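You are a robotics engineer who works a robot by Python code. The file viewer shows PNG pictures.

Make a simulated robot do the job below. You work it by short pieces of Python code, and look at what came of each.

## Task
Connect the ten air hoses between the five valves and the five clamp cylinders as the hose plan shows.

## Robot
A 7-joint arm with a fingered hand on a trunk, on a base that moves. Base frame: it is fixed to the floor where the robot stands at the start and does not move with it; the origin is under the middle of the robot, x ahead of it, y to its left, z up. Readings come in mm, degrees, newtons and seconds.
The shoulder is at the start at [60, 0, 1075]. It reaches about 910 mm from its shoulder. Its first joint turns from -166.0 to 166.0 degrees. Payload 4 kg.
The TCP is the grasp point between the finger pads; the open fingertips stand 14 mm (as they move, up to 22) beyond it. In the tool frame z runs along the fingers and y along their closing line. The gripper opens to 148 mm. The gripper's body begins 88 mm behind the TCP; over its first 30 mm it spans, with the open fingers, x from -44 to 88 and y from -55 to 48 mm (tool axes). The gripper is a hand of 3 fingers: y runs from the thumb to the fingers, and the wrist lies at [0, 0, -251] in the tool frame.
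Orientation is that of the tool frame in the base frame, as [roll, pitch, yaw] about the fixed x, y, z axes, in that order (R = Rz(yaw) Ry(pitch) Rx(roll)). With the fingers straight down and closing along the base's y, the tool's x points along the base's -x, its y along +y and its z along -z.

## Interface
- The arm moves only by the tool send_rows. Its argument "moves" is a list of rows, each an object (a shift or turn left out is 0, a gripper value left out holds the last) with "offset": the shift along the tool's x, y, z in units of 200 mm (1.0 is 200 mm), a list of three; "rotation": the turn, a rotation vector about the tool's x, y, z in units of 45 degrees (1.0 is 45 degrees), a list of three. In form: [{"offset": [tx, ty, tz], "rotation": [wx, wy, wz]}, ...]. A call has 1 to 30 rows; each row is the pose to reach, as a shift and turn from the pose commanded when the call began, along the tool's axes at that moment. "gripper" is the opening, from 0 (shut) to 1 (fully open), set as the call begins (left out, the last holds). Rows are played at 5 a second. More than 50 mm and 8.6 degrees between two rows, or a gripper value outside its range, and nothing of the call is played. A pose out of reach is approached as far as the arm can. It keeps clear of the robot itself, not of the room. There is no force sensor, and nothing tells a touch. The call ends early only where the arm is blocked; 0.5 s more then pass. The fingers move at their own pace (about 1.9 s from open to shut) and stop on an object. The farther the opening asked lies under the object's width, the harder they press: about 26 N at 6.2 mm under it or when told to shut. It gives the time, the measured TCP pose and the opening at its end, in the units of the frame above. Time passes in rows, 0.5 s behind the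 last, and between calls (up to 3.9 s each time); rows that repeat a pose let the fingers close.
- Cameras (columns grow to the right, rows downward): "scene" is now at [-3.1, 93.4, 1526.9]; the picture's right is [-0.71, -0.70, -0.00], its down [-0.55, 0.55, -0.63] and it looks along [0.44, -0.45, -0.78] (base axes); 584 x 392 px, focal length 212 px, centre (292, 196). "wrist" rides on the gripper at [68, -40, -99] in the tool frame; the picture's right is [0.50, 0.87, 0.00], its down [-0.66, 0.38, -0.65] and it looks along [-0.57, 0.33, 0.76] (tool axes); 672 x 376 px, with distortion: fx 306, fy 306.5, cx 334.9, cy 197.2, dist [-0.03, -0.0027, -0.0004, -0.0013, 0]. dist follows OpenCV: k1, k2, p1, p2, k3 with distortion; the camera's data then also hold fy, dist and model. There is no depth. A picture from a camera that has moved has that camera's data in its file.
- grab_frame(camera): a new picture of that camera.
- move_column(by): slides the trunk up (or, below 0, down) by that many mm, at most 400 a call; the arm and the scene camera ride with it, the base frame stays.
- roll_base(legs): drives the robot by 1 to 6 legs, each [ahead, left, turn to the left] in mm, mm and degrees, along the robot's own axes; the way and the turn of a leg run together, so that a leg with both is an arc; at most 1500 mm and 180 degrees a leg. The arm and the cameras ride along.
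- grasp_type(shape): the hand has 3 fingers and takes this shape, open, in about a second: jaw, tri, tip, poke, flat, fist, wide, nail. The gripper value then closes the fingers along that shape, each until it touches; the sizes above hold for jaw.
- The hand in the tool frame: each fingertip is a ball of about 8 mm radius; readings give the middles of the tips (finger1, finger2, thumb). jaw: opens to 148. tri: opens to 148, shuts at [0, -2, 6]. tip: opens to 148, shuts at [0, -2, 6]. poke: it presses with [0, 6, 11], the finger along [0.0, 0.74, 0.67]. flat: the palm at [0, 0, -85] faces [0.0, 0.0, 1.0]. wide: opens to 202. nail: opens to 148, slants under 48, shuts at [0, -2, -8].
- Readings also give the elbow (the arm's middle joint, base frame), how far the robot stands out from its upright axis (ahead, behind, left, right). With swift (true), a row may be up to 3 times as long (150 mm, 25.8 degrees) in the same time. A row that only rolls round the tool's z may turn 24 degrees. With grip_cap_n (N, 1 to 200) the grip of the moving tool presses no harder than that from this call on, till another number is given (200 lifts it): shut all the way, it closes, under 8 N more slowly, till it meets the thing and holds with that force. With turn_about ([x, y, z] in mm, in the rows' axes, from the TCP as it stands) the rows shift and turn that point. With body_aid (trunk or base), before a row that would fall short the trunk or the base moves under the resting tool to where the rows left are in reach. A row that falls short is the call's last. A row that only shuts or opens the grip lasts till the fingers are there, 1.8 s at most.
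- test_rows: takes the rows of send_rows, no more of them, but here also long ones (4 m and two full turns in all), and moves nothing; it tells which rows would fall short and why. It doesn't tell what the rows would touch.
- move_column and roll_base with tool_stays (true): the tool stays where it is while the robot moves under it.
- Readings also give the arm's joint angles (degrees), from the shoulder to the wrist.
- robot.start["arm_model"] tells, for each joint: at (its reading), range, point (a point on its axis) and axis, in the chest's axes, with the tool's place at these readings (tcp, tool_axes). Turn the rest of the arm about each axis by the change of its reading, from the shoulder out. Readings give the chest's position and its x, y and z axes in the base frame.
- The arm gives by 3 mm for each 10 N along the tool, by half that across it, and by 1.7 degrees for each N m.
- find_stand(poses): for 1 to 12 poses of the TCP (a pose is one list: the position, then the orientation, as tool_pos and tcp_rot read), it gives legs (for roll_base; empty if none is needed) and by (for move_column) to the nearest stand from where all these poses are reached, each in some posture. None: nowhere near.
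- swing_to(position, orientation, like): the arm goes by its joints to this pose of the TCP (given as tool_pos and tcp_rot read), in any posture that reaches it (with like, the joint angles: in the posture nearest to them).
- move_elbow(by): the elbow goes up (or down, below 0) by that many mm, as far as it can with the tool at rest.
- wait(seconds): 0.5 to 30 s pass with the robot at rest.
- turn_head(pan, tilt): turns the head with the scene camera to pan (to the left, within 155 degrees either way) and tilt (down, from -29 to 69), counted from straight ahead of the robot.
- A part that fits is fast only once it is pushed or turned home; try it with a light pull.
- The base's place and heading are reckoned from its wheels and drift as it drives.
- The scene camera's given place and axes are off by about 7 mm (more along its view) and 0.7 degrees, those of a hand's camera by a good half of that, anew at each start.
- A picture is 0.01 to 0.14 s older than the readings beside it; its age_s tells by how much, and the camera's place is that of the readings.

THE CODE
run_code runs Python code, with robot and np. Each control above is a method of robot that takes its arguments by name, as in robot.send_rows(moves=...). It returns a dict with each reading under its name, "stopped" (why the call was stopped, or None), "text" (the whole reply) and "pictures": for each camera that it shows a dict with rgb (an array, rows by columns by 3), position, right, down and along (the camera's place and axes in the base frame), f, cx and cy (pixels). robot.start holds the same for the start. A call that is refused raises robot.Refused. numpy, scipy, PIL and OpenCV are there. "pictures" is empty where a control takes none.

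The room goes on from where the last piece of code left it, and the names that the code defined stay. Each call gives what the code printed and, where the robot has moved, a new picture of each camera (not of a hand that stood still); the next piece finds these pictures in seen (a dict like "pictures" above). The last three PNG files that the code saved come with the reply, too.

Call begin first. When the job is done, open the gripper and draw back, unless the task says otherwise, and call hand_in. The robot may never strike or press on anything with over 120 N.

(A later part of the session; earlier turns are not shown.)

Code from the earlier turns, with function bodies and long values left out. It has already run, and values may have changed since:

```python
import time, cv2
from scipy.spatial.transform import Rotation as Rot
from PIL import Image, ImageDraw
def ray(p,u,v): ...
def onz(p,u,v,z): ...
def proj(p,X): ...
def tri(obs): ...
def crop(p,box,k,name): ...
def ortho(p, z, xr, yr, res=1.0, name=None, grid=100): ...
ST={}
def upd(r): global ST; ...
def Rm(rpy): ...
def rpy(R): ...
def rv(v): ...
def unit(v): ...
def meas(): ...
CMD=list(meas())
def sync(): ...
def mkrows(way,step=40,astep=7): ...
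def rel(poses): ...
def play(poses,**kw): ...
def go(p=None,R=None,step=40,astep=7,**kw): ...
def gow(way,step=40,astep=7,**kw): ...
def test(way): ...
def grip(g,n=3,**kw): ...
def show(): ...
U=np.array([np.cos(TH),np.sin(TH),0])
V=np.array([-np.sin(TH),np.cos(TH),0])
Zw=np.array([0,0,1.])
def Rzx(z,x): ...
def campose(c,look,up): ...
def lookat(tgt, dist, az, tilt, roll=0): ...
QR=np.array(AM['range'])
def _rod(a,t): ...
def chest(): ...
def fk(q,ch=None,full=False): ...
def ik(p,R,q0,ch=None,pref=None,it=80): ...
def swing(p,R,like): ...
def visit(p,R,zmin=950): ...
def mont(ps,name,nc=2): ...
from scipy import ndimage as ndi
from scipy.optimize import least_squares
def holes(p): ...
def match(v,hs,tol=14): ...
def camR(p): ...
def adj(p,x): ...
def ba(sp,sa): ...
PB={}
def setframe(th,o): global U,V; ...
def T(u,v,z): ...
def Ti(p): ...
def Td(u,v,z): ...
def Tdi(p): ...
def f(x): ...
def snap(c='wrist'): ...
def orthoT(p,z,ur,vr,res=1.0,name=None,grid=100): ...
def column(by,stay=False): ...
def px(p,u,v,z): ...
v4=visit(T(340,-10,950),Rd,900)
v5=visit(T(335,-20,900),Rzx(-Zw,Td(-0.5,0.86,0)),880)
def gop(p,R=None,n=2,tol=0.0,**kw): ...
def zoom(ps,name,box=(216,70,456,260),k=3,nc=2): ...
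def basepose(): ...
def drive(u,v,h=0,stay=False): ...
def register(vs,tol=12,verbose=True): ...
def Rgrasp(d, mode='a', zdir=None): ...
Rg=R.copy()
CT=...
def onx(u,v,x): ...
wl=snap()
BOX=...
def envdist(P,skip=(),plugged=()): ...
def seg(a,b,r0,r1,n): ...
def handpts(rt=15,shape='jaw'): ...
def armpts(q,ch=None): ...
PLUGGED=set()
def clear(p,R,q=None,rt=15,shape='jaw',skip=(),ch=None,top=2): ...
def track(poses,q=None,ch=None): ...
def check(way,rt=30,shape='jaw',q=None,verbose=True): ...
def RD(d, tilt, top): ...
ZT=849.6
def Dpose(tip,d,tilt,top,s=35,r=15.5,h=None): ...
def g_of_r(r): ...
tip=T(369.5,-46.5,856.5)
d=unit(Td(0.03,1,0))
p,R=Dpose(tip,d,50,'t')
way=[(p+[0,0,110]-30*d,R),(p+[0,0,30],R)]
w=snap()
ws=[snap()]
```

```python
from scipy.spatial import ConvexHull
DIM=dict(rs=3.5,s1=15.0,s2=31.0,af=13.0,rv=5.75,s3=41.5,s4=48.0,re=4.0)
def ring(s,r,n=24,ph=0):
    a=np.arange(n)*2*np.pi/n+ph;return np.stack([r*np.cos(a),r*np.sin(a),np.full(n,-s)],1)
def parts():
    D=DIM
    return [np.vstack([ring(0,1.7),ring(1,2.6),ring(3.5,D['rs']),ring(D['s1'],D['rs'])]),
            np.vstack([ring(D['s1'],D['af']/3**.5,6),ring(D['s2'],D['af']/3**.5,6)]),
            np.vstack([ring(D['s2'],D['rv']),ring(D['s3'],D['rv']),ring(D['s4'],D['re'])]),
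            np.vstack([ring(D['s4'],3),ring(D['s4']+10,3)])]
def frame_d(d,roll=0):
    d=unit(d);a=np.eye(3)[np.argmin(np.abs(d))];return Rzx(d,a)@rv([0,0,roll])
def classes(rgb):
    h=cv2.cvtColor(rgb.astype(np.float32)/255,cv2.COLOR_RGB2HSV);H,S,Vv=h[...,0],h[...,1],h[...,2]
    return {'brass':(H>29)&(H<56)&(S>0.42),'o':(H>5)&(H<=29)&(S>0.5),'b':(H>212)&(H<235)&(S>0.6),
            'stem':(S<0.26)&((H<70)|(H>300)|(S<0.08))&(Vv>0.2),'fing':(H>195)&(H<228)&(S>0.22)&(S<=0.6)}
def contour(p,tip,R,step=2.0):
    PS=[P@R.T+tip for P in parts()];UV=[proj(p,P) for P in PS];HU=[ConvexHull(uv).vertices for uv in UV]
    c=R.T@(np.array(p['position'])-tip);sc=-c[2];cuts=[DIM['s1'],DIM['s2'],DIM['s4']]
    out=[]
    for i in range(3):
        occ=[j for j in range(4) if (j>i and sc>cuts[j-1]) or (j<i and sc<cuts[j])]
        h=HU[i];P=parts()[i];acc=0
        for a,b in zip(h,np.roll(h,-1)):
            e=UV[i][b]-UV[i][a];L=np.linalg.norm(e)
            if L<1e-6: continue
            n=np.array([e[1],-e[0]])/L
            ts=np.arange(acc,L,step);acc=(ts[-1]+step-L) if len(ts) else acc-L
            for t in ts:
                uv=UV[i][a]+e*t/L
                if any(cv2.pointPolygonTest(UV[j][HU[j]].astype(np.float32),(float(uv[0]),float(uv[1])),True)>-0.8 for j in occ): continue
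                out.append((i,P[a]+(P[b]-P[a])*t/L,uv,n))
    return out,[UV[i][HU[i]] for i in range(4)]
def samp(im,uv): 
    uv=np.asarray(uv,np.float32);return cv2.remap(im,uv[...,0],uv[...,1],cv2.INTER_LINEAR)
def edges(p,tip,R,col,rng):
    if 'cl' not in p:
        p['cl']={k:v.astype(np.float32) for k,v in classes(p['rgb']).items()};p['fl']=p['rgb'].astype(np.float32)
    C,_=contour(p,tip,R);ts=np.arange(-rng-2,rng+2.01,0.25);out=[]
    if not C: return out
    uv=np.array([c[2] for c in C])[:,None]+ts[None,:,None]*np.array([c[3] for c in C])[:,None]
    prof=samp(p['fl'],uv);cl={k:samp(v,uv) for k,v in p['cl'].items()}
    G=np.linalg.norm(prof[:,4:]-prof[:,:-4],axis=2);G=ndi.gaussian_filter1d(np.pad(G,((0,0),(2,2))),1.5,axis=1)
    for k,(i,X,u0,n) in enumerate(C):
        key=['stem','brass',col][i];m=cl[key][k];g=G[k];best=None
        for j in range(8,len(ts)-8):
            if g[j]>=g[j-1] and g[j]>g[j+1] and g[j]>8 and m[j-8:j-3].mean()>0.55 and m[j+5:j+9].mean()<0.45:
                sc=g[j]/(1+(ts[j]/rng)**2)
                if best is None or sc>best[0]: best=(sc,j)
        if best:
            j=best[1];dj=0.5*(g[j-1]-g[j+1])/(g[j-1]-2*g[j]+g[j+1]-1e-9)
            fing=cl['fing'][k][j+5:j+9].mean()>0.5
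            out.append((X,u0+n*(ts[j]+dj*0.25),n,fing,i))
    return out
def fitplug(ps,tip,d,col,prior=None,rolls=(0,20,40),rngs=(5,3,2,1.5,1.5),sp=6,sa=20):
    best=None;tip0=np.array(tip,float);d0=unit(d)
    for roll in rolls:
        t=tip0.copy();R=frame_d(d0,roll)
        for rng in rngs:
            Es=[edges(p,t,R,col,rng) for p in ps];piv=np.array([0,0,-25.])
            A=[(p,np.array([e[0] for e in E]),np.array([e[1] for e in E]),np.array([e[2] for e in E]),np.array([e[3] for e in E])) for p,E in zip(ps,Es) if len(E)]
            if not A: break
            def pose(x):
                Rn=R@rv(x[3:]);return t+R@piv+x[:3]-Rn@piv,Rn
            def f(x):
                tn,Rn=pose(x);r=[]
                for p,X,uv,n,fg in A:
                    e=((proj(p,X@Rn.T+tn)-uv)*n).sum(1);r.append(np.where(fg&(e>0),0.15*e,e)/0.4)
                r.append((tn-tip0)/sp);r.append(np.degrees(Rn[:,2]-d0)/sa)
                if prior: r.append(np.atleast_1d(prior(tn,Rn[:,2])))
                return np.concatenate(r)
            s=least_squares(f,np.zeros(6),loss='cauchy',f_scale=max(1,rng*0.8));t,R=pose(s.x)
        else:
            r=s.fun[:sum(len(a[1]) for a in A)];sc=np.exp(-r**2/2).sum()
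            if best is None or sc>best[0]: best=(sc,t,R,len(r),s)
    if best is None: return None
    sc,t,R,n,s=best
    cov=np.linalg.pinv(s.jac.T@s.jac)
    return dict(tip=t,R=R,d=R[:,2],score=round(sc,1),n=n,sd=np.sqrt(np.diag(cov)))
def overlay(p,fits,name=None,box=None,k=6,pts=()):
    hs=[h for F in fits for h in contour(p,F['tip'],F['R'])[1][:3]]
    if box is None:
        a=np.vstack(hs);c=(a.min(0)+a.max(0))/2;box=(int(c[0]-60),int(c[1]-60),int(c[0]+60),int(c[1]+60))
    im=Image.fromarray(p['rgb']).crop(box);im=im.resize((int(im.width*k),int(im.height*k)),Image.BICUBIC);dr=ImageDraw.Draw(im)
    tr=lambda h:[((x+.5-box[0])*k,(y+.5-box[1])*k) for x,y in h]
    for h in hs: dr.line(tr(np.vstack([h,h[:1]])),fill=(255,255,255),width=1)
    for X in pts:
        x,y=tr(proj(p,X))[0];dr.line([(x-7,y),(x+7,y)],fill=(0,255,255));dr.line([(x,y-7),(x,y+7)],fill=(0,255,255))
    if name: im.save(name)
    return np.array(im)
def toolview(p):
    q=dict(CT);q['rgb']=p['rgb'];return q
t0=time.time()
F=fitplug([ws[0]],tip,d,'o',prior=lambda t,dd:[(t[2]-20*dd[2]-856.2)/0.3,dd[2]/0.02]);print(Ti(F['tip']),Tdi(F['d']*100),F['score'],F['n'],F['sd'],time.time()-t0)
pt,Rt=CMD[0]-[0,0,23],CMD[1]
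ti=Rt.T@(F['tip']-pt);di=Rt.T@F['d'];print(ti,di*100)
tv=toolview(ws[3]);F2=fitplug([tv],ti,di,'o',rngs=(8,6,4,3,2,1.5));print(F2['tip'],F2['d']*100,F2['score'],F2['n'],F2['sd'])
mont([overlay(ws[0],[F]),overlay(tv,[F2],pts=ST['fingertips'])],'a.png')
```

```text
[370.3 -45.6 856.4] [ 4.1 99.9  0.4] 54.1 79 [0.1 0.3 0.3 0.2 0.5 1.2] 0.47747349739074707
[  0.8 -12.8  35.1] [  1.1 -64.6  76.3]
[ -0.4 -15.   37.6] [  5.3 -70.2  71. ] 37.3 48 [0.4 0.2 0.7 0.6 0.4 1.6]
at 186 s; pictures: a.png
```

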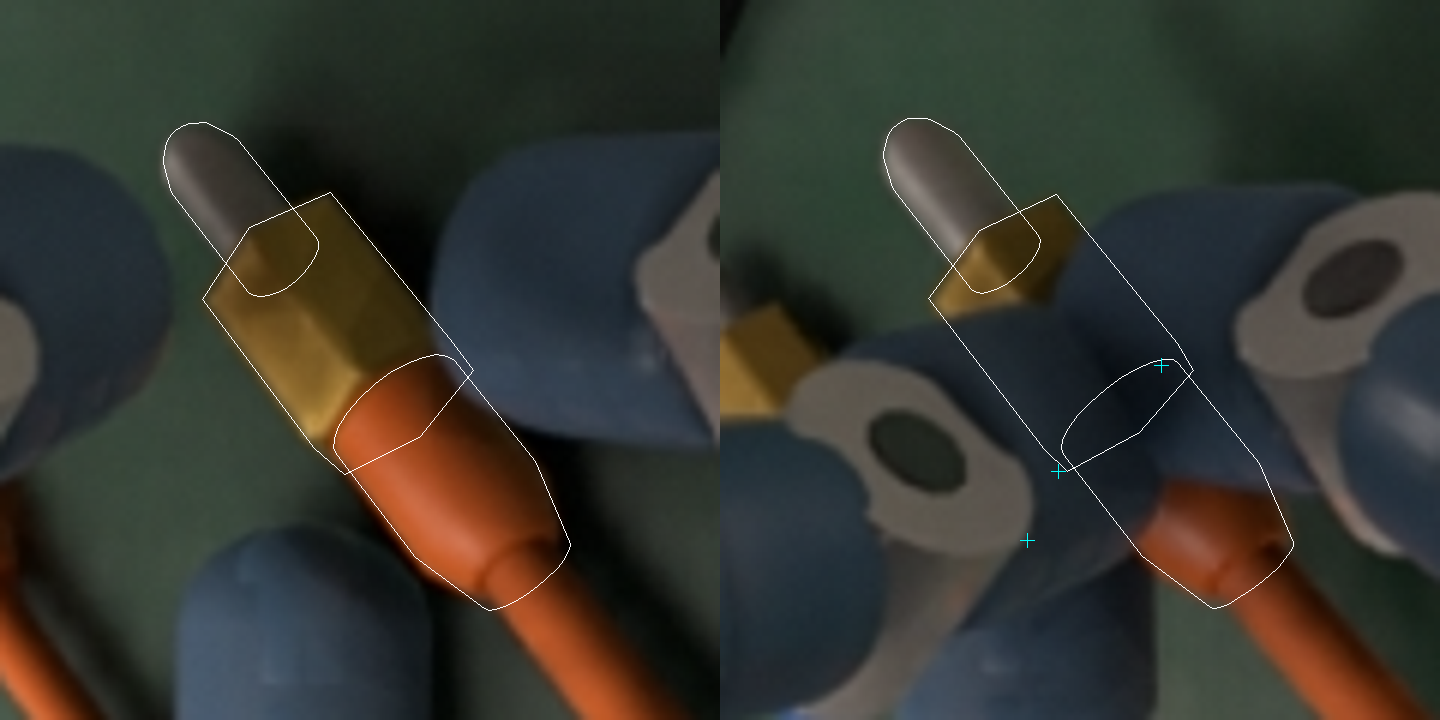

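```python
DIM.update(rv=5.95,s3=41.0,s4=47.0,re=4.0)
def inhand(F0=None,col='o',w=None,rngs=(6,4,3,2,1.5),**kw):
    w=snap() if w is None else w;tv=toolview(w);F=fitplug([tv],F0['tip'],F0['d'],col,rngs=rngs,**kw)
    if F is None: print('no fit');return F0
    F['img']=overlay(tv,[F],k=4);F['w']=w
    print('inhand tip',F['tip'],'d',F['d']*100,'score',F['score'],F['n'],'tips',ST['fingertips']);return F
F2=inhand(F2)
def rot_to(a,b):
    a,b=unit(a),unit(b);c=np.cross(a,b);s=np.linalg.norm(c)
    return np.eye(3) if s<1e-9 else Rot.from_rotvec(c/s*np.arctan2(s,a@b)).as_matrix()
Rv=rot_to(CMD[1]@F2['d'],-Zw)@CMD[1]
def tcp_for(tipw,R,F): return np.array(tipw)-R@F['tip']
way=[(CMD[0]+[0,0,60],CMD[1]),(tcp_for(T(375,-90,890),Rv,F2),Rv)]
e=check(way,14)
if e[0]<1 and e[2]>5:
    gow(way,step=15,astep=4);show();F3=inhand(F2);ims=[F3['img']]
    if ST['finger_gap']>2:
      for z in [853,849,846,843]:
        go(tcp_for(T(375,-90,z),Rv,F3),Rv,step=8);pm,Rmm=meas();F4=inhand(F3);print(z,'tip now',Ti(pm+Rmm@F4['tip']),'arm give',pm-CMD[0]);ims.append(F4['img'])
        if np.linalg.norm(F4['tip']-F3['tip'])>4: break
    mont(ims,'a.png',3)
```

```text
inhand tip [  0.4 -15.3  36.2] d [  5.  -70.2  71. ] score 37.0 50 tips [[9.0, 3.2, 5.1], [-10.3, 3.2, 6.0], [-0.3, 0.2, 1.4]]
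err 0.0 margins [116.  60.  82.  22. 127.   7.  90.] qend [-32.  45. -65. 125. -10.  20.  82.] clear (41.2, 'Eb', 40) at 21 / 22 minelbow 1222
pos [332.0, -198.6, 926.8] rot [135.4, 2.9, -24.4] q [-31.6, 45.1, -65.0, 125.3, -9.7, 20.0, 81.9] elb [387.9, 217.1, 1300.3] gap 4.2 chest [78.4, 216.1, 1073.4] t 192.3
inhand tip [ -0.  -18.4  32.8] d [  2.4 -80.5  59.3] score 32.0 42 tips [[9.0, 3.2, 5.1], [-10.2, 1.7, 6.4], [-0.3, 1.5, -0.4]]
inhand tip [ -0.9 -17.7  34.6] d [  2.5 -78.5  61.9] score 27.0 31 tips [[9.0, 3.2, 5.1], [-10.2, 1.7, 6.4], [0.1, 2.5, -0.5]]
853 tip now [373.4 -92.5 851.3] arm give [-0.8 -0.6 -0.9]
inhand tip [ -0.  -18.3  32.9] d [  3.  -79.8  60.2] score 29.1 33 tips [[9.0, 3.2, 5.1], [-10.2, 1.7, 6.4], [0.1, 2.5, -0.5]]
849 tip now [375.1 -91.2 849.7] arm give [-0.2 -1.1  0.7]
inhand tip [ -0.9 -17.6  33.9] d [  2.3 -79.7  60.4] score 28.3 31 tips [[9.0, 3.2, 5.1], [-10.0, 3.1, 5.7], [0.1, 2.5, -0.5]]
846 tip now [373.9 -92.6 849.1] arm give [-0.4 -1.1  3.2]
inhand tip [ -0.8 -17.3  32. ] d [  2.4 -83.5  55. ] score 32.8 36 tips [[9.2, 4.1, 6.7], [-10.0, 3.1, 5.7], [-0.2, 2.5, -1.2]]
843 tip now [374.7 -91.7 849.8] arm give [-0.1 -1.3  5.4]
at 195 s; pictures: scene, wrist, a.png
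```

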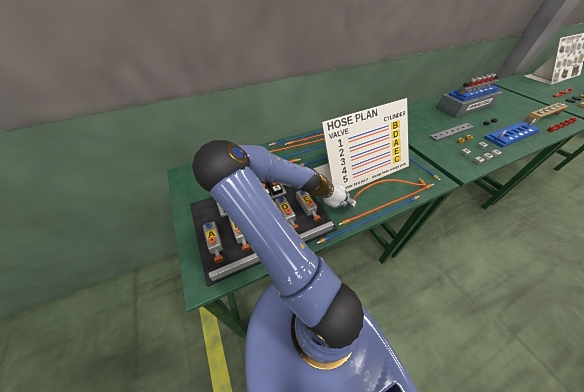

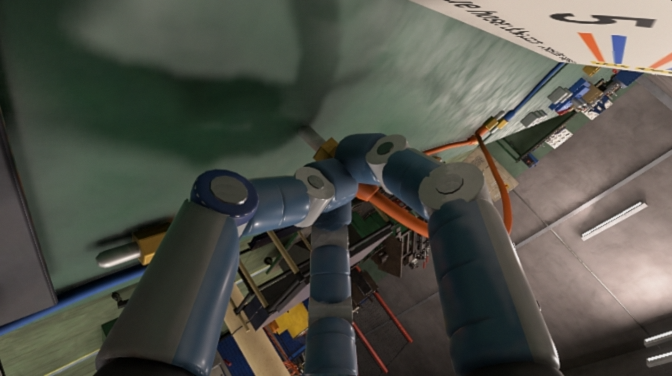

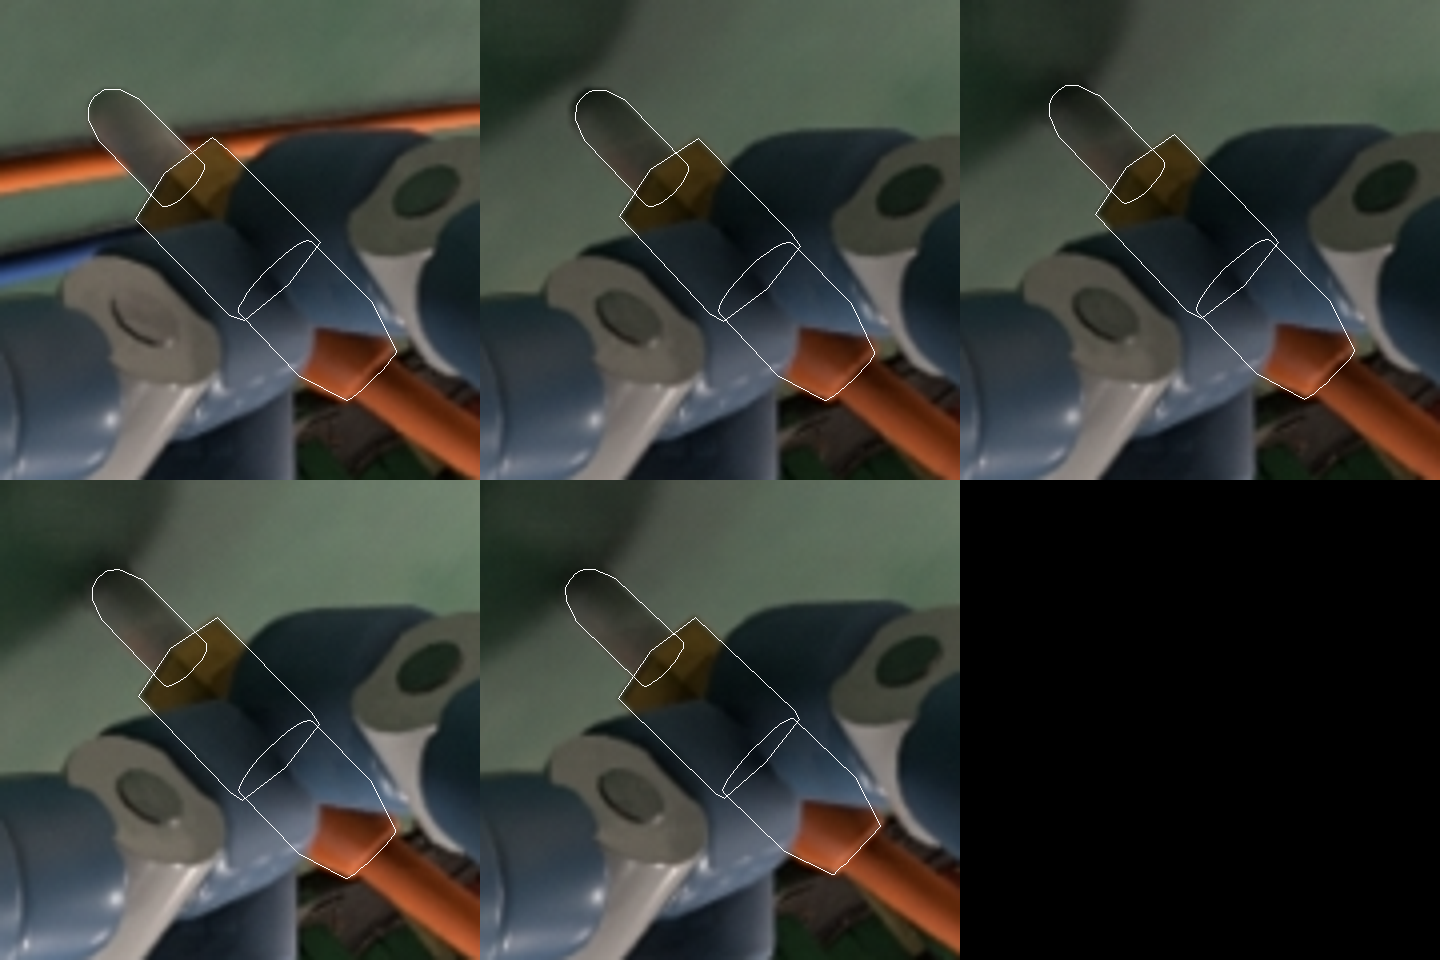

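```python
go(CMD[0]+[0,0,50],step=15);F4=inhand(F4)
d=unit(Td(0.05,1,0));Rl=RD(d,38,'t');Rl=rot_to(Rl@F4['d'],d)@Rl
way=[(tcp_for(T(375,-60,920),Rl,F4),Rl),(tcp_for(T(375,-50,859),Rl,F4),Rl)]
check(way,14);gow(way,step=12,astep=4);print(grip(g_of_r(24)));
go(CMD[0]+[0,0,6]);w=snap()
flat=lambda t,dd:[(t[2]-20*dd[2]-856.2)/0.3,dd[2]/0.02]
F=fitplug([w],T(375,-50,856.3),d,'o',prior=flat,rngs=(10,6,4,3,2,1.5));print(Ti(F['tip']),Tdi(F['d']*100),F['score'],F['n']);overlay(w,[F],'a.png',k=4);show()
```

```text
inhand tip [  1.  -16.9  32.7] d [ 10.8 -80.5  58.3] score 2.0 2 tips [[9.9, 1.3, 7.3], [-10.9, 1.0, 7.2], [-0.5, 0.9, 2.3]]
err 0.0 margins [120.  65.  85.  23. 134.  20.  95.] qend [ 44.  53. -19.  77.  30.  87.  16.] clear (8.6, 'table', 0) at 19 / 20 minelbow 1246
(31.5, [[20.4, 12.2, 5.5], [-20.3, 11.5, 6.2], [0.4, -23.1, 6.2]])
[381.3 -57.1 856.1] [15.5 98.8 -0.1] 69.0 95
pos [328.4, -205.1, 880.9] rot [-144.2, -0.1, -16.5] q [43.2, 52.8, -19.0, 76.8, 30.7, 87.5, 16.2] elb [255.1, -65.6, 1250.7] gap 31.2 chest [78.5, 216.4, 1073.4] t 204.3
at 204 s; pictures: scene, wrist, a.png
```

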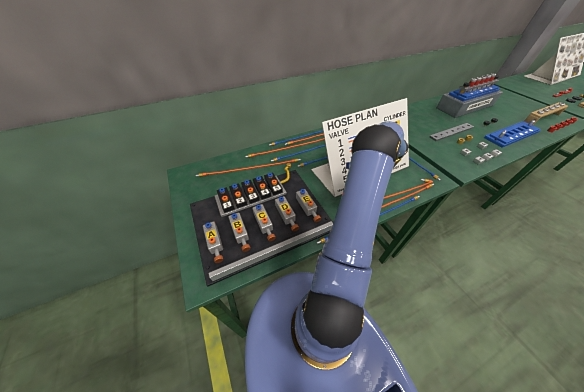

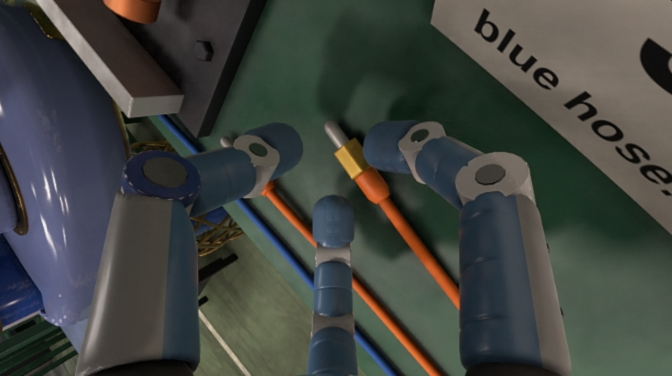

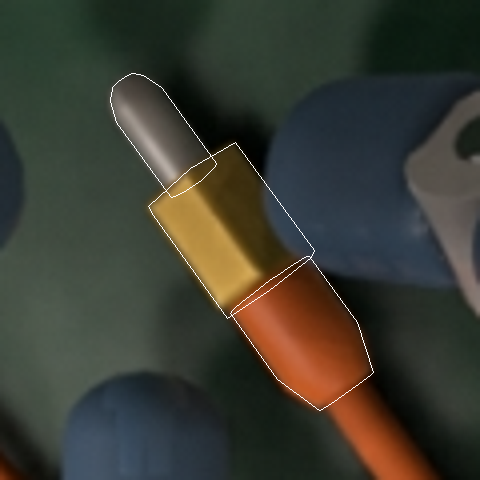

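```python
zoom([F3['w'],F4['w']],'a.png')
```

```text
at 204 s; pictures: a.png
```

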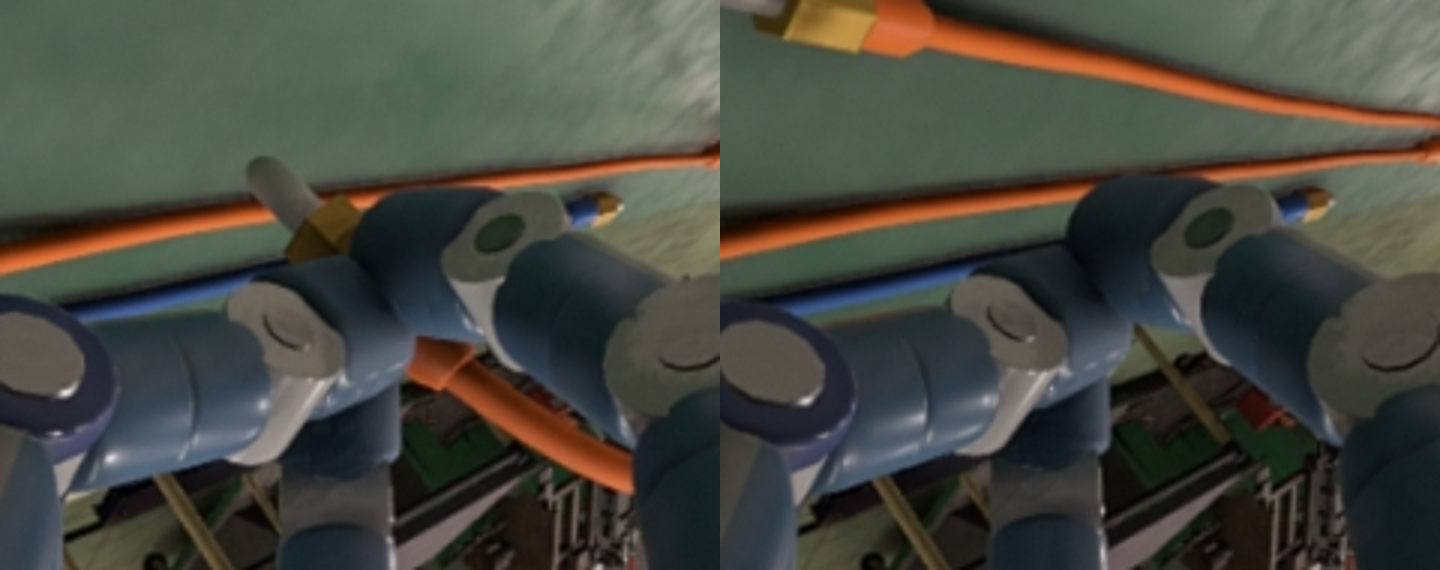

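```python
def shape(s):
    if ST['shape']!=s: upd(robot.grasp_type(shape=s))
def safego(way,rt=30,mincl=3,minel=1080,step=40,astep=7,force=False,**kw):
    e=check(way,rt,'nail' if ST['shape']=='nail' and rt<33 else 'jaw')
    if not force and (e[0]>2 or e[2]<mincl or e[3]<minel): raise RuntimeError('unsafe path')
    ok=gow(way,step,astep,**kw)
    if not ok: raise RuntimeError('move failed')
def settle(s=0.5): upd(robot.wait(seconds=s))
def RN(d,az=180):
    # tool down, stem toward tool azimuth az
    d=np.array(d,float)*[1,1,0];return Rzx(-Zw,d)@rv([0,0,-az])
def nailpose(F,az=180,s=29,side=None,zt=None):
    d=unit(F['d']*[1,1,0]);R=RN(d,az)
    opp={180:-90,0:-90,120:30,300:30,240:150,60:150}[az];e=R@np.array([np.cos(np.radians(opp)),np.sin(np.radians(opp)),0])
    c=F['tip']-s*d-5.5*e;c[2]=ZT if zt is None else zt
    return c,R
def locate_flat(tip,d,col,w=None,z=856.2,rngs=(10,6,4,3,2,1.5)):
    w=snap() if w is None else w
    F=fitplug([w],tip,d,col,prior=lambda t,dd:[(t[2]-20*dd[2]-z)/0.5,dd[2]/0.04],rngs=rngs,sp=15)
    F['img']=overlay(w,[F],k=4);print('plug',Ti(F['tip']),Tdi(F['d']*100),'score',F['score'],F['n']);return F
def nailgrab(F,az=180,s=29,zt=None,lift=25):
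    c,R=nailpose(F,az,s,zt=zt)
    go(c+[0,0,20],R,step=20);go(c+[0,0,-1.5],R,step=7)
    grip(0.0,n=8,grip_cap_n=5);go(c+[0,0,lift],R,step=7);print('grab',grip(0.0,n=4,grip_cap_n=200))
    pm,Rm_=c+[0,0,0],R
    return dict(tip=R.T@(F['tip']-c),d=R.T@F['d'])
go(CMD[0]+[0,0,120]);
c,R=nailpose(F,240)
safego([(c+[0,0,200]-40*U,R)],25);shape('nail')
safego([(c+[0,0,200]-40*U,R)],82,gripper=0.2)
safego([(c+[0,0,50],R)],23);settle();show()
F=locate_flat(F['tip'],F['d'],'o');Image.fromarray(F['img']).save('a.png')
```

```text
err 0.0 margins [122.  78. 110.  47. 136.  17. 100.] qend [ 18.  16. -37. 100.  10.  68.  72.] clear (92.0, 'sign', 7) at 0 / 11 minelbow 1308
err 0.0 margins [146. 100. 110.  47. 154.  47. 100.] qend [ 18.  16. -37. 100.  10.  68.  72.] clear (134.0, 'sign', 24) at 0 / 1 minelbow 1390
err 0.0 margins [143.  86. 111.  42. 143.  50. 101.] qend [ 21.  32. -30. 105.  21.  48.  67.] clear (31.7, 'sign', 40) at 6 / 7 minelbow 1341
pos [333.6, -210.8, 898.9] rot [179.8, 0.0, -58.4] q [20.9, 32.4, -30.1, 105.2, 21.0, 47.8, 67.3] elb [277.7, 49.3, 1341.2] gap 30.4 chest [78.6, 216.2, 1073.3] t 212.9
plug [378.3 -57.4 851.7] [13.  99.1 -4.1] score 70.9 94
at 213 s; pictures: scene, wrist, a.png
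```

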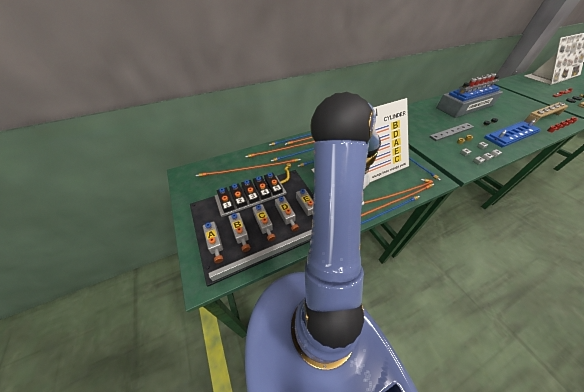

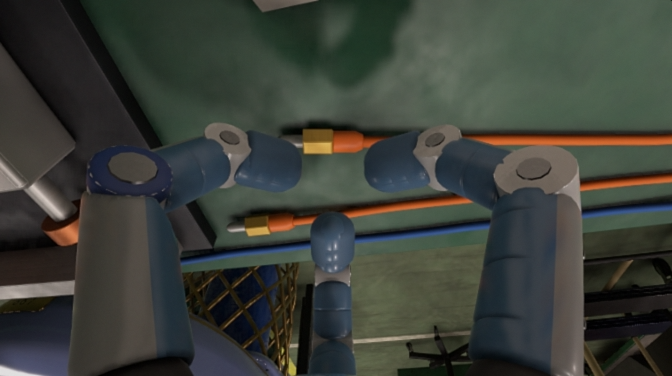

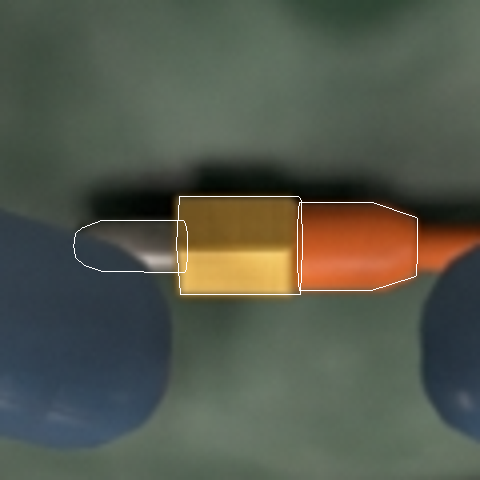

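```python
def rob(e,c): return np.sign(e)*c*np.sqrt(np.log1p((e/c)**2))
def fitplug(ps,tip,d,col,prior=None,rolls=(0,20,40),rngs=(5,3,2,1.5,1.5),sp=6,sa=20,R0=None):
    best=None;tip0=np.array(tip,float);d0=unit(d)
    for roll in rolls:
        t=tip0.copy();R=frame_d(d0,roll) if R0 is None else R0
        for rng in rngs:
            Es=[edges(p,t,R,col,rng) for p in ps];piv=np.array([0,0,-25.])
            A=[(p,np.array([e[0] for e in E]),np.array([e[1] for e in E]),np.array([e[2] for e in E]),np.array([e[3] for e in E])) for p,E in zip(ps,Es) if len(E)]
            if not A: break
            def pose(x):
                Rn=R@rv(x[3:]);return t+R@piv+x[:3]-Rn@piv,Rn
            def f(x):
                tn,Rn=pose(x);r=[]
                for p,X,uv,n,fg in A:
                    e=((proj(p,X@Rn.T+tn)-uv)*n).sum(1);r.append(rob(np.where(fg&(e>0),0.15*e,e)/0.4,max(1,rng*0.8)))
                r.append((tn-tip0)/sp);r.append(np.degrees(Rn[:,2]-d0)/sa)
                if prior: r.append(np.atleast_1d(prior(tn,Rn[:,2])))
                return np.concatenate(r)
            s=least_squares(f,np.zeros(6));t,R=pose(s.x)
        else:
            r=s.fun[:sum(len(a[1]) for a in A)];sc=np.exp(-r**2/2).sum()
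            if best is None or sc>best[0]: best=(sc,t,R,len(r),s)
    if best is None: return None
    sc,t,R,n,s=best
    cov=np.linalg.pinv(s.jac.T@s.jac)
    return dict(tip=t,R=R,d=R[:,2],score=round(sc,1),n=n,sd=np.sqrt(np.diag(cov)))
wc=snap()
v4a,v5a=v4,v5
data=[(wc,F['tip']+[0,0,4],F['d']),(ws[0],T(370.3,-45.6,856.4),Td(0.04,1,0)),(w,T(381.3,-57.1,856.1),Td(0.155,1,0)),(v5,T(320,-3.8,856.3),V),(v5,T(367,-13.2,856.3),V),(v4,T(320,-3.8,856.3),V),(v4,T(367,-13.2,856.3),V),(wl,T(369.5,-46.5,856.3),V)]
flat=lambda t,dd:[(t[2]-20*dd[2]-856.3)/0.15,dd[2]/0.02]
Fs=[fitplug([p],t,d,'o',prior=flat,rngs=(8,5,3,2,1.5)) for p,t,d in data]
def total():
    global Fs
    G=[fitplug([p],F['tip'],F['d'],'o',prior=flat,rngs=(1.5,),rolls=(0,),R0=F['R']) for (p,_,_),F in zip(data,Fs)]
    return sum(g['score'] for g in G),G
t0=time.time();cur,Fs=total();print(cur)
for it in range(2):
  for k,stp in [('af',0.2),('rv',0.1),('rs',0.1),('s2',0.3),('s1',0.3),('s4',0.3),('s3',0.5),('re',0.2)]:
    for sg in (1,-1):
        while True:
            DIM[k]+=sg*stp;sc,G=total()
            if sc>cur+0.3: cur=sc;Fs=G
            else: DIM[k]-=sg*stp;break
print(cur,DIM,time.time()-t0,[(F['score'],F['n']) for F in Fs])
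for (p,_,_),F in zip(data,Fs):
    G=fitplug([p],F['tip'],F['d'],'o',rngs=(2,1.5),rolls=(0,),R0=F['R'],sp=20);print(Ti(F['tip']),Ti(G['tip']),Tdi(G['d']*100))
mont([overlay(p,[F],k=3) for (p,_,_),F in zip(data,Fs)],'a.png',4)
```

```text
528.6
531.1999999999999 {'rs': 3.5, 's1': 15.0, 's2': 31.0, 'af': 13.2, 'rv': 5.95, 's3': 41.0, 's4': 47.0, 're': 4.0} 6.223682880401611 [(np.float64(70.9), 87), (np.float64(62.9), 86), (np.float64(70.2), 91), (np.float64(75.4), 104), (np.float64(72.8), 94), (np.float64(56.4), 80), (np.float64(50.7), 73), (np.float64(71.9), 97)]
[381.1 -57.7 856.7] [376.9 -57.5 849.4] [11.  99.1 -7.8]
[370.4 -45.8 856.5] [369.9 -45.1 855.8] [ 5.2 99.8  2.4]
[381.4 -57.2 856.3] [381.1 -56.9 855.7] [16.1 98.7  1.2]
[317.7  -5.  856.3] [319.7  -6.6 851.2] [  1.6 100.   -2.7]
[364.8 -13.9 856.3] [370.4 -16.9 848.3] [ 5.7 99.6 -7.5]
[319.   -5.4 856.3] [320.7 -10.8 842.5] [  2.2  99.4 -10.7]
[366.1 -14.2 856.3] [368.8 -17.8 848.6] [ 1.6 99.9 -5.2]
[369.5 -47.4 856.2] [369.  -45.4 852.7] [ 3.9 99.9  2.6]
at 213 s; pictures: a.png
```

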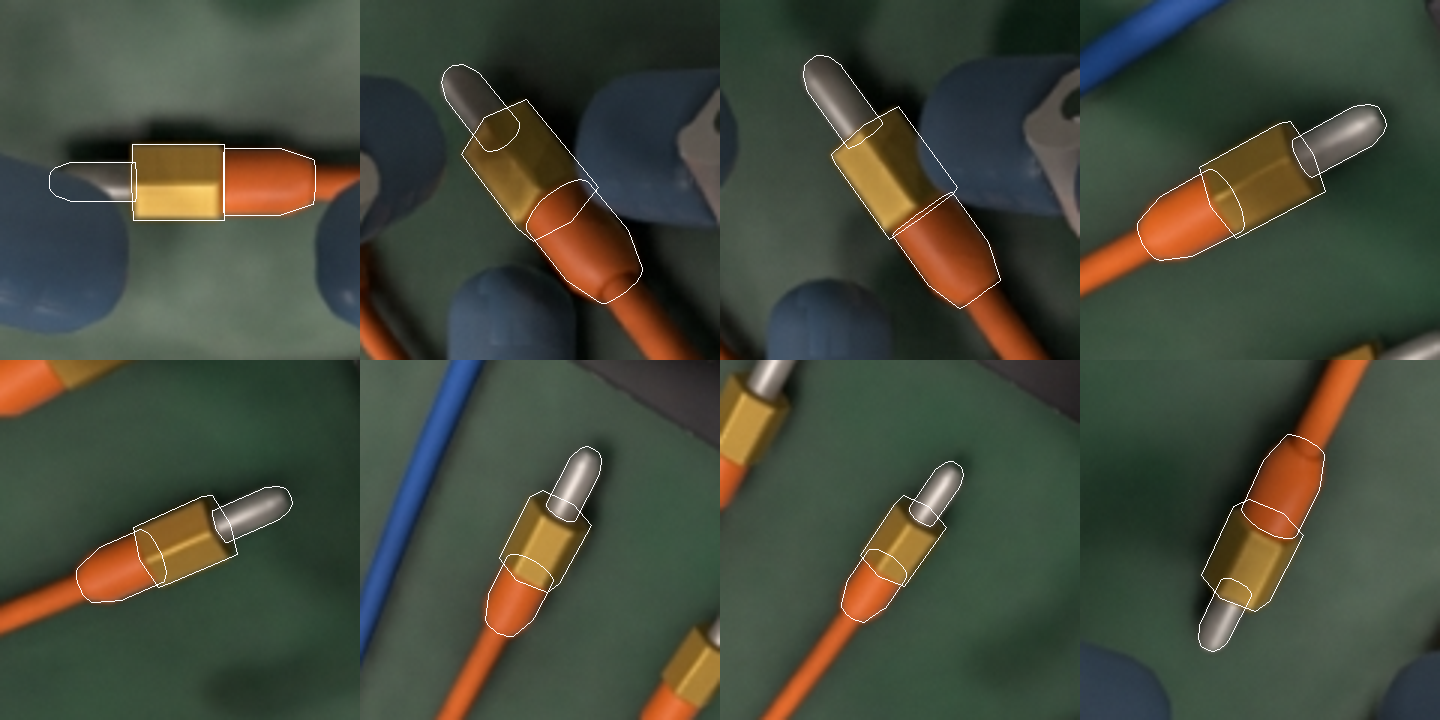

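```python
for it in range(3):
    Es=[edges(p,F['tip'],F['R'],'o',1.5) for (p,_,_),F in zip(data,Fs)]
    kn=np.array([0,DIM['s1'],DIM['s2'],DIM['s3'],DIM['s4']])
    def f(x):
        r=[]
        for j,((p,_,_),F,E) in enumerate(zip(data,Fs,Es)):
            X=np.array([e[0] for e in E]);pi=np.array([e[4] for e in E]);fg=np.array([e[3] for e in E]);s=-X[:,2]
            sc=np.where(pi==0,1+x[0]/3.5,np.where(pi==1,1+x[1]/13,1+np.interp(s,[kn[3],kn[4]],[x[2]/6,x[3]/4])))
            Xn=np.c_[X[:,:2]*sc[:,None],-np.interp(s,kn,kn+np.r_[0,x[4:8]])]
            y=x[8+6*j:14+6*j];R=F['R']@rv(y[3:]);t=F['tip']+y[:3]
            e=((proj(p,Xn@R.T+t)-np.array([e[1] for e in E]))*np.array([e[2] for e in E])).sum(1)
            r.append(rob(np.where(fg,0.2*e,e)/0.4,1.5));r.append(flat(t,R[:,2]))
        return np.concatenate(r)
    s=least_squares(f,np.zeros(8+6*len(data)))
    for k,dx in zip(['rs','af','rv','re','s1','s2','s3','s4'],s.x): DIM[k]=round(float(DIM[k]+dx),2)
    cur,Fs=total();print(cur,DIM)
for (p,_,_),F in zip(data,Fs):
    G=fitplug([p],F['tip'],F['d'],'o',rngs=(2,1.5),rolls=(0,),R0=F['R'],sp=20);print(Ti(F['tip']),Ti(G['tip']),Tdi(G['d']*100))
```

```text
581.0 {'rs': 3.28, 's1': 14.55, 's2': 30.36, 'af': 12.74, 'rv': 5.71, 's3': 41.69, 's4': 46.05, 're': 4.14}
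591.2 {'rs': 3.27, 's1': 14.18, 's2': 29.91, 'af': 12.68, 'rv': 5.67, 's3': 41.88, 's4': 45.82, 're': 4.06}
608.1 {'rs': 3.27, 's1': 14.22, 's2': 29.72, 'af': 12.68, 'rv': 5.66, 's3': 42.22, 's4': 46.05, 're': 3.95}
[381.3 -58.4 856.8] [381.9 -58.5 857.7] [18.7 98.1  4.9]
[370.4 -46.2 857. ] [371.  -46.9 857.9] [ 5.2 99.8  2.7]
[381.3 -57.6 856.6] [382.3 -58.  858.3] [17.3 98.4  3.4]
[317.5  -5.9 856.7] [317.3  -5.8 857.3] [ -0.5 100.    2.5]
[364.5 -14.9 856.7] [364.9 -15.1 856.1] [ -0.8 100.    1.5]
[319.1  -6.4 856.4] [319.5  -7.4 853.5] [  1.2 100.   -1.9]
[366.2 -15.4 856.5] [366.9 -16.1 854.7] [  0.1 100.   -0.1]
[369.6 -47.8 856.2] [369.5 -47.8 856. ] [ 3.4 99.9 -1.5]
at 213 s; pictures: none, as the robot has not moved
```

```python
DIM.update(s1=14.1,s2=29.8,s3=42.0,s4=46.0)
F=Fs[0]
H=nailgrab(F,240,s=28,lift=30)
H=inhand(H);ims=[H['img']]
def hold_pose(H,tipw,d,R_ref):
    R=rot_to(R_ref@H['d'],d)@R_ref;return tcp_for(tipw,R,H),R
R1=RN(Td(-0.7,0.7,0),240);R2=RN(-U,240)
way=[hold_pose(H,T(320,-120,885),Td(-0.7,0.7,0),R1),hold_pose(H,T(230,-180,880),-U,R2),hold_pose(H,T(180,-200,865),Td(-1,0,-0.2),R2),hold_pose(H,T(185,-200,812),Td(-0.77,0,-0.64),R2)]
safego(way,15,step=15,astep=5);show();H=inhand(H);ims.append(H['img'])
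mont(ims,'a.png')
```

```text
grab (11.8, [[6.8, 0.2, -13.4], [-11.8, 9.6, -7.9], [-0.3, -11.9, -10.3]])
inhand tip [-25.8 -21.1 -10.4] d [-62.7 -73.7 -25.2] score 31.9 44 tips [[6.8, 0.2, -13.4], [-11.8, 9.6, -7.9], [-0.3, -11.9, -10.3]]
err 0.0 margins [ 43.  63. 116.  30. 122.  71.  76.] qend [121.  55.  31. 108.  42.  44. -96.] clear (26.1, 'sign', 40) at 0 / 28 minelbow 1240
pos [137.3, -254.7, 833.5] rot [134.4, -33.2, 45.0] q [121.9, 55.5, 31.9, 107.8, 41.1, 43.1, -95.5] elb [-86.5, -4.8, 1243.0] gap 6.0 chest [78.0, 215.5, 1074.4] t 225.5
no fit
at 226 s; pictures: scene, wrist, a.png
```

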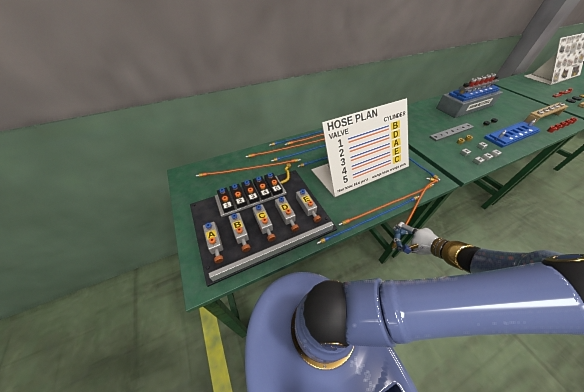

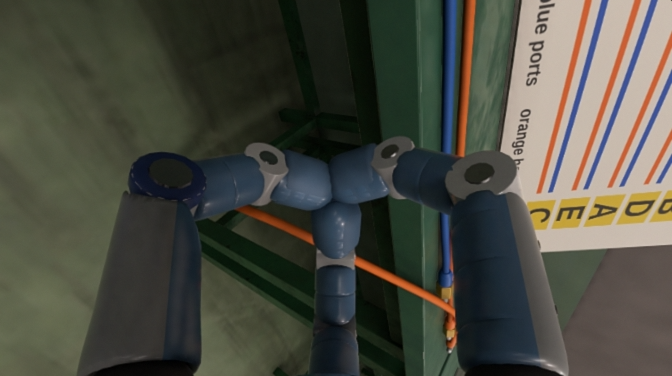

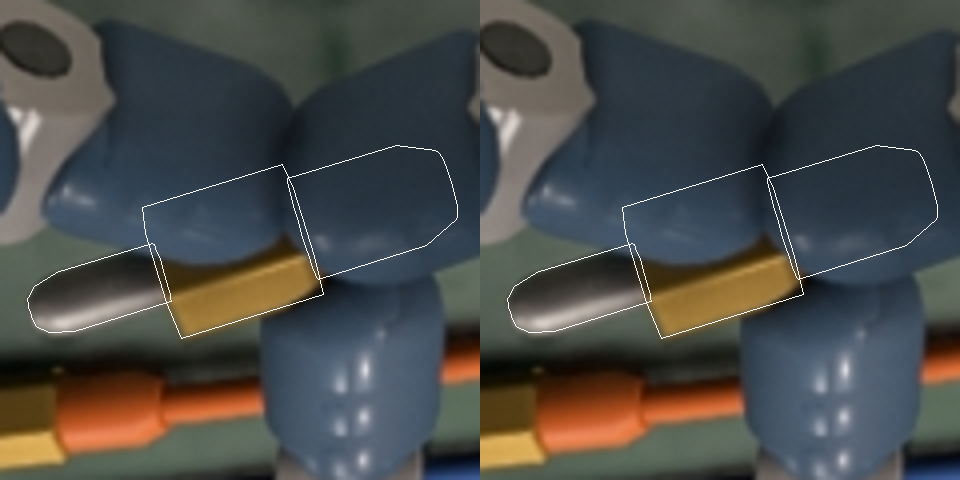

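```python
sc=snap('scene');crop(sc,(360,150,480,280),8,'a.png')
go(CMD[0]+Td(-30,40,60));upd(robot.grasp_type(shape='jaw'));w1=snap();show()
crop(w1,(0,0,672,376),2,'b.png')
```

```text
pos [121.8, -207.5, 892.9] rot [134.5, -33.1, 45.1] q [129.4, 43.5, 33.9, 117.7, 41.9, 47.7, -95.9] elb [-73.6, 49.4, 1296.8] gap 141.2 chest [77.7, 215.5, 1074.4] t 228.1
at 228 s; pictures: scene, wrist, a.png, b.png
```

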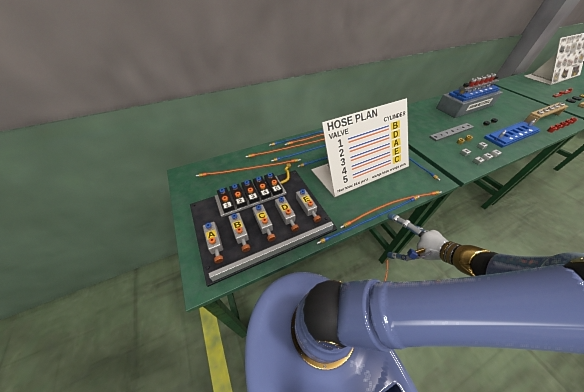

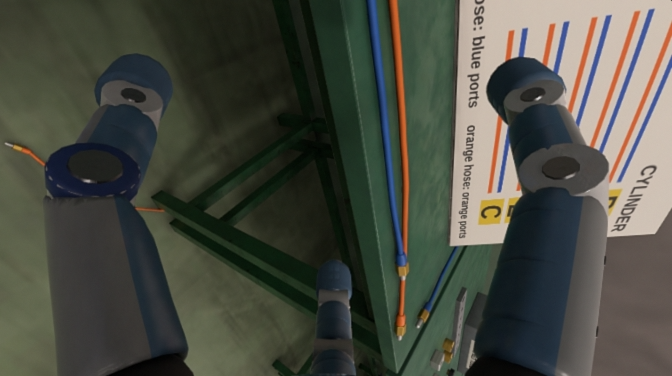

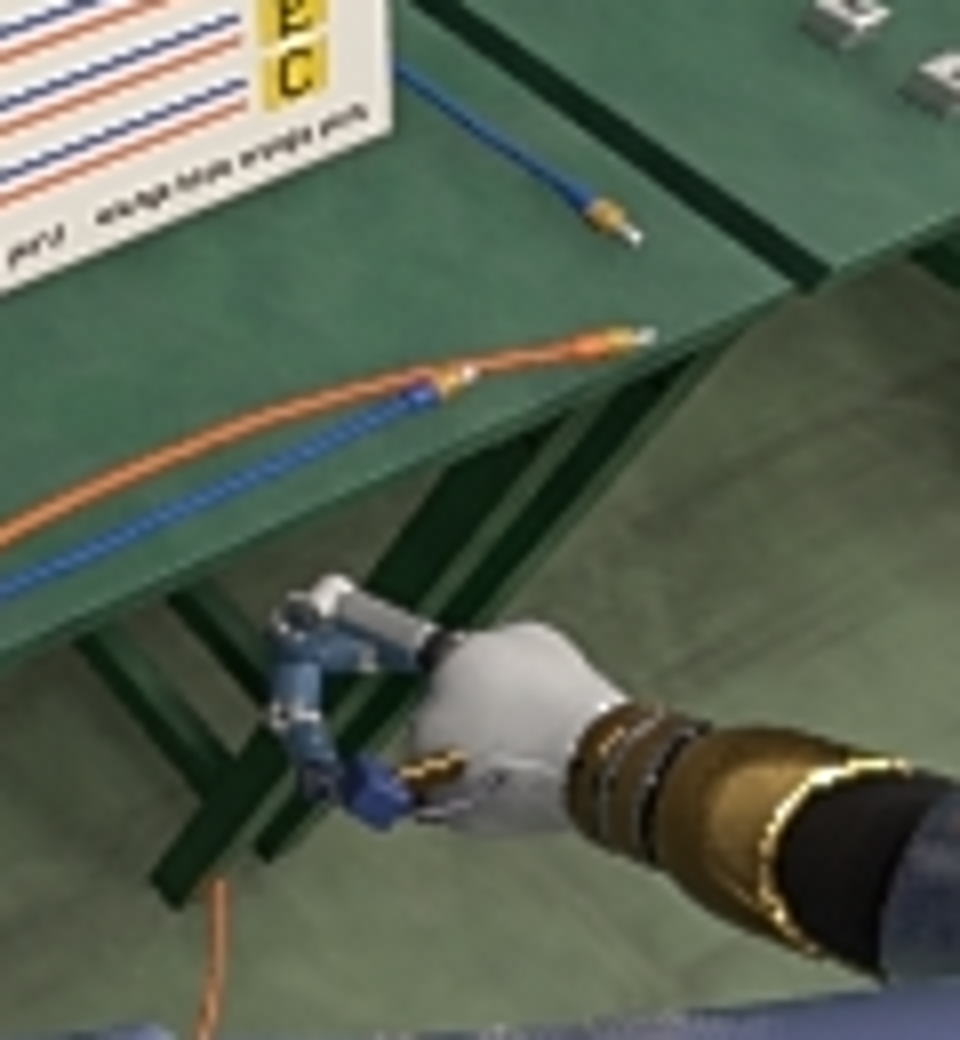

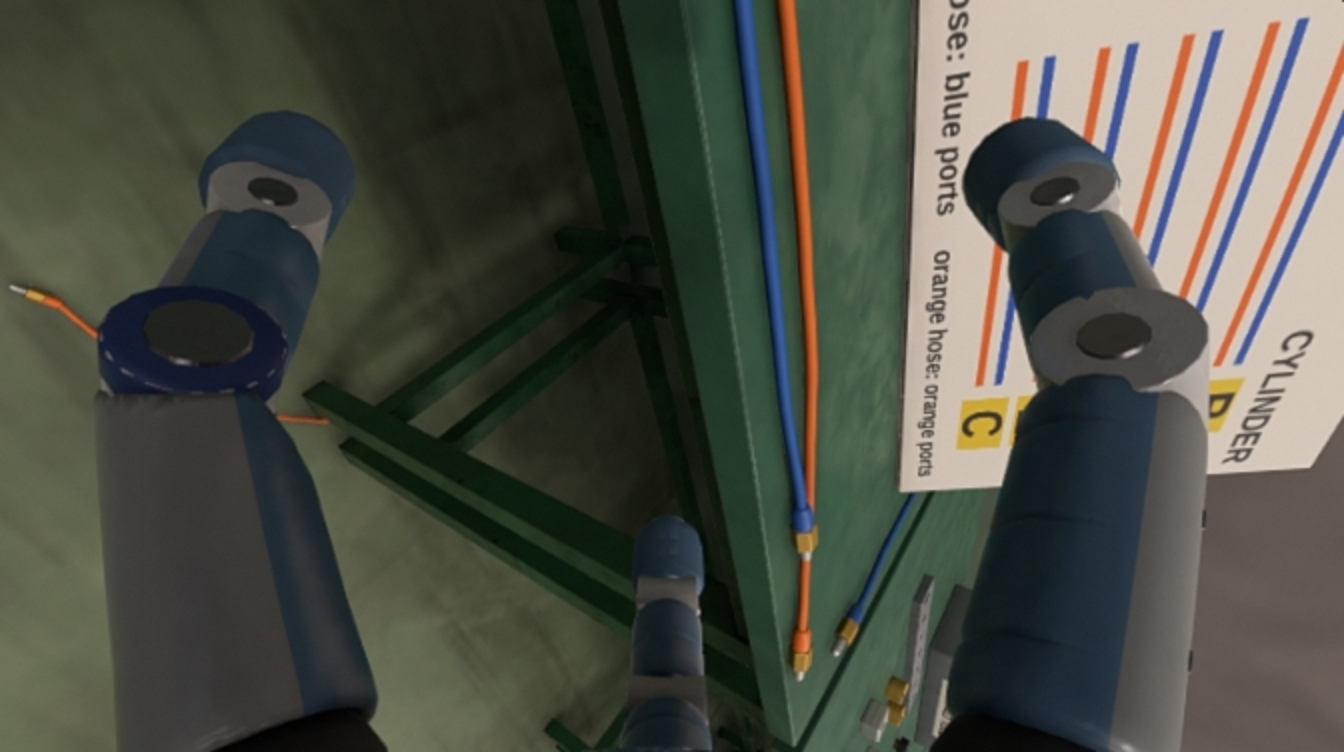

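```python
for a in [(6,144),(32,152),(48,167),(140,208),(163,210),(155,200)]: print(Ti(onz(w1,*a,5)))
p,R=campose(T(110,-330,1020),Td(0,-0.1,-1),Td(-0.3,-1,0))
safego([(p,R)],82);show();w2=snap()
orthoT(w2,5,(-200,600),(-900,100),1.0,'a.png')
```

```text
[ 113.4 -253.3    5.1]
[ 141.1 -290.6    5.1]
[ 145.7 -335.5    5.1]
[ 253.9 -553.5    5.1]
[ 303.4 -601.9    5.1]
[ 301.  -558.5    5.1]
err 26.7 margins [16. 62. 92. 10.  1. 60. 49.] qend [ 39.  46. -47. 115. 162.  10.   2.] clear (59.1, 'table', 24) at 16 / 34 minelbow 1241
Traceback (most recent call last):
  File "code46", line 4, in <module>
    safego([(p,R)],82);show();w2=snap()
    ~~~~~~^^^^^^^^^^^^
  File "code41", line 6, in safego
    if not force and (e[0]>2 or e[2]<mincl or e[3]<minel): raise RuntimeError('unsafe path')
                                                           ^^^^^^^^^^^^^^^^^^^^^^^^^^^^^^^^^
RuntimeError: unsafe path
at 228 s; pictures: none, as the robot has not moved
```

```python
d=unit(Td(-0.6,0.8,0));R=RN(d,180)
safego([(T(110,-260,950),Rzx(-Zw,V)),(T(110,-270,950),R)],82);show()
upd(robot.move_elbow(by=100));sync();show()
column(-380);column(-120)
w2=snap();orthoT(w2,5,(-150,450),(-750,-50),0.8,'a.png')
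```

```text
err 0.0 margins [ 37.  77. 114.  31. 125.  57.  78.] qend [ 74.  33. -15.  90.   9.  58.  52.] clear (88.7, 'table', 12) at 0 / 43 minelbow 1307
pos [14.2, -294.2, 949.1] rot [179.8, 0.0, -72.9] q [72.1, 32.8, -16.8, 90.2, 10.3, 58.4, 51.5] elb [118.0, -18.4, 1336.4] gap 146.6 chest [77.8, 215.4, 1074.5] t 235.6
pos [14.3, -294.2, 949.0] rot [179.8, 0.0, -72.9] q [72.1, 32.8, -16.8, 90.2, 10.3, 58.4, 51.5] elb [118.0, -18.4, 1336.4] gap 146.6 chest [77.8, 215.4, 1074.5] t 236.0
pos [14.8, -292.7, 571.9] rot [179.8, 0.0, -72.9] q [73.5, 32.5, -14.9, 90.1, 9.0, 58.5, 52.4] elb [111.0, -13.0, 961.0] gap 146.6 chest [78.9, 216.2, 695.3] t 241.2
pos [15.7, -292.5, 451.8] rot [179.8, 0.0, -72.9] q [73.6, 32.4, -14.6, 90.1, 8.8, 58.5, 52.6] elb [115.5, -12.7, 836.6] gap 146.6 chest [78.0, 215.8, 574.1] t 243.2
at 243 s; pictures: scene, wrist, a.png
```

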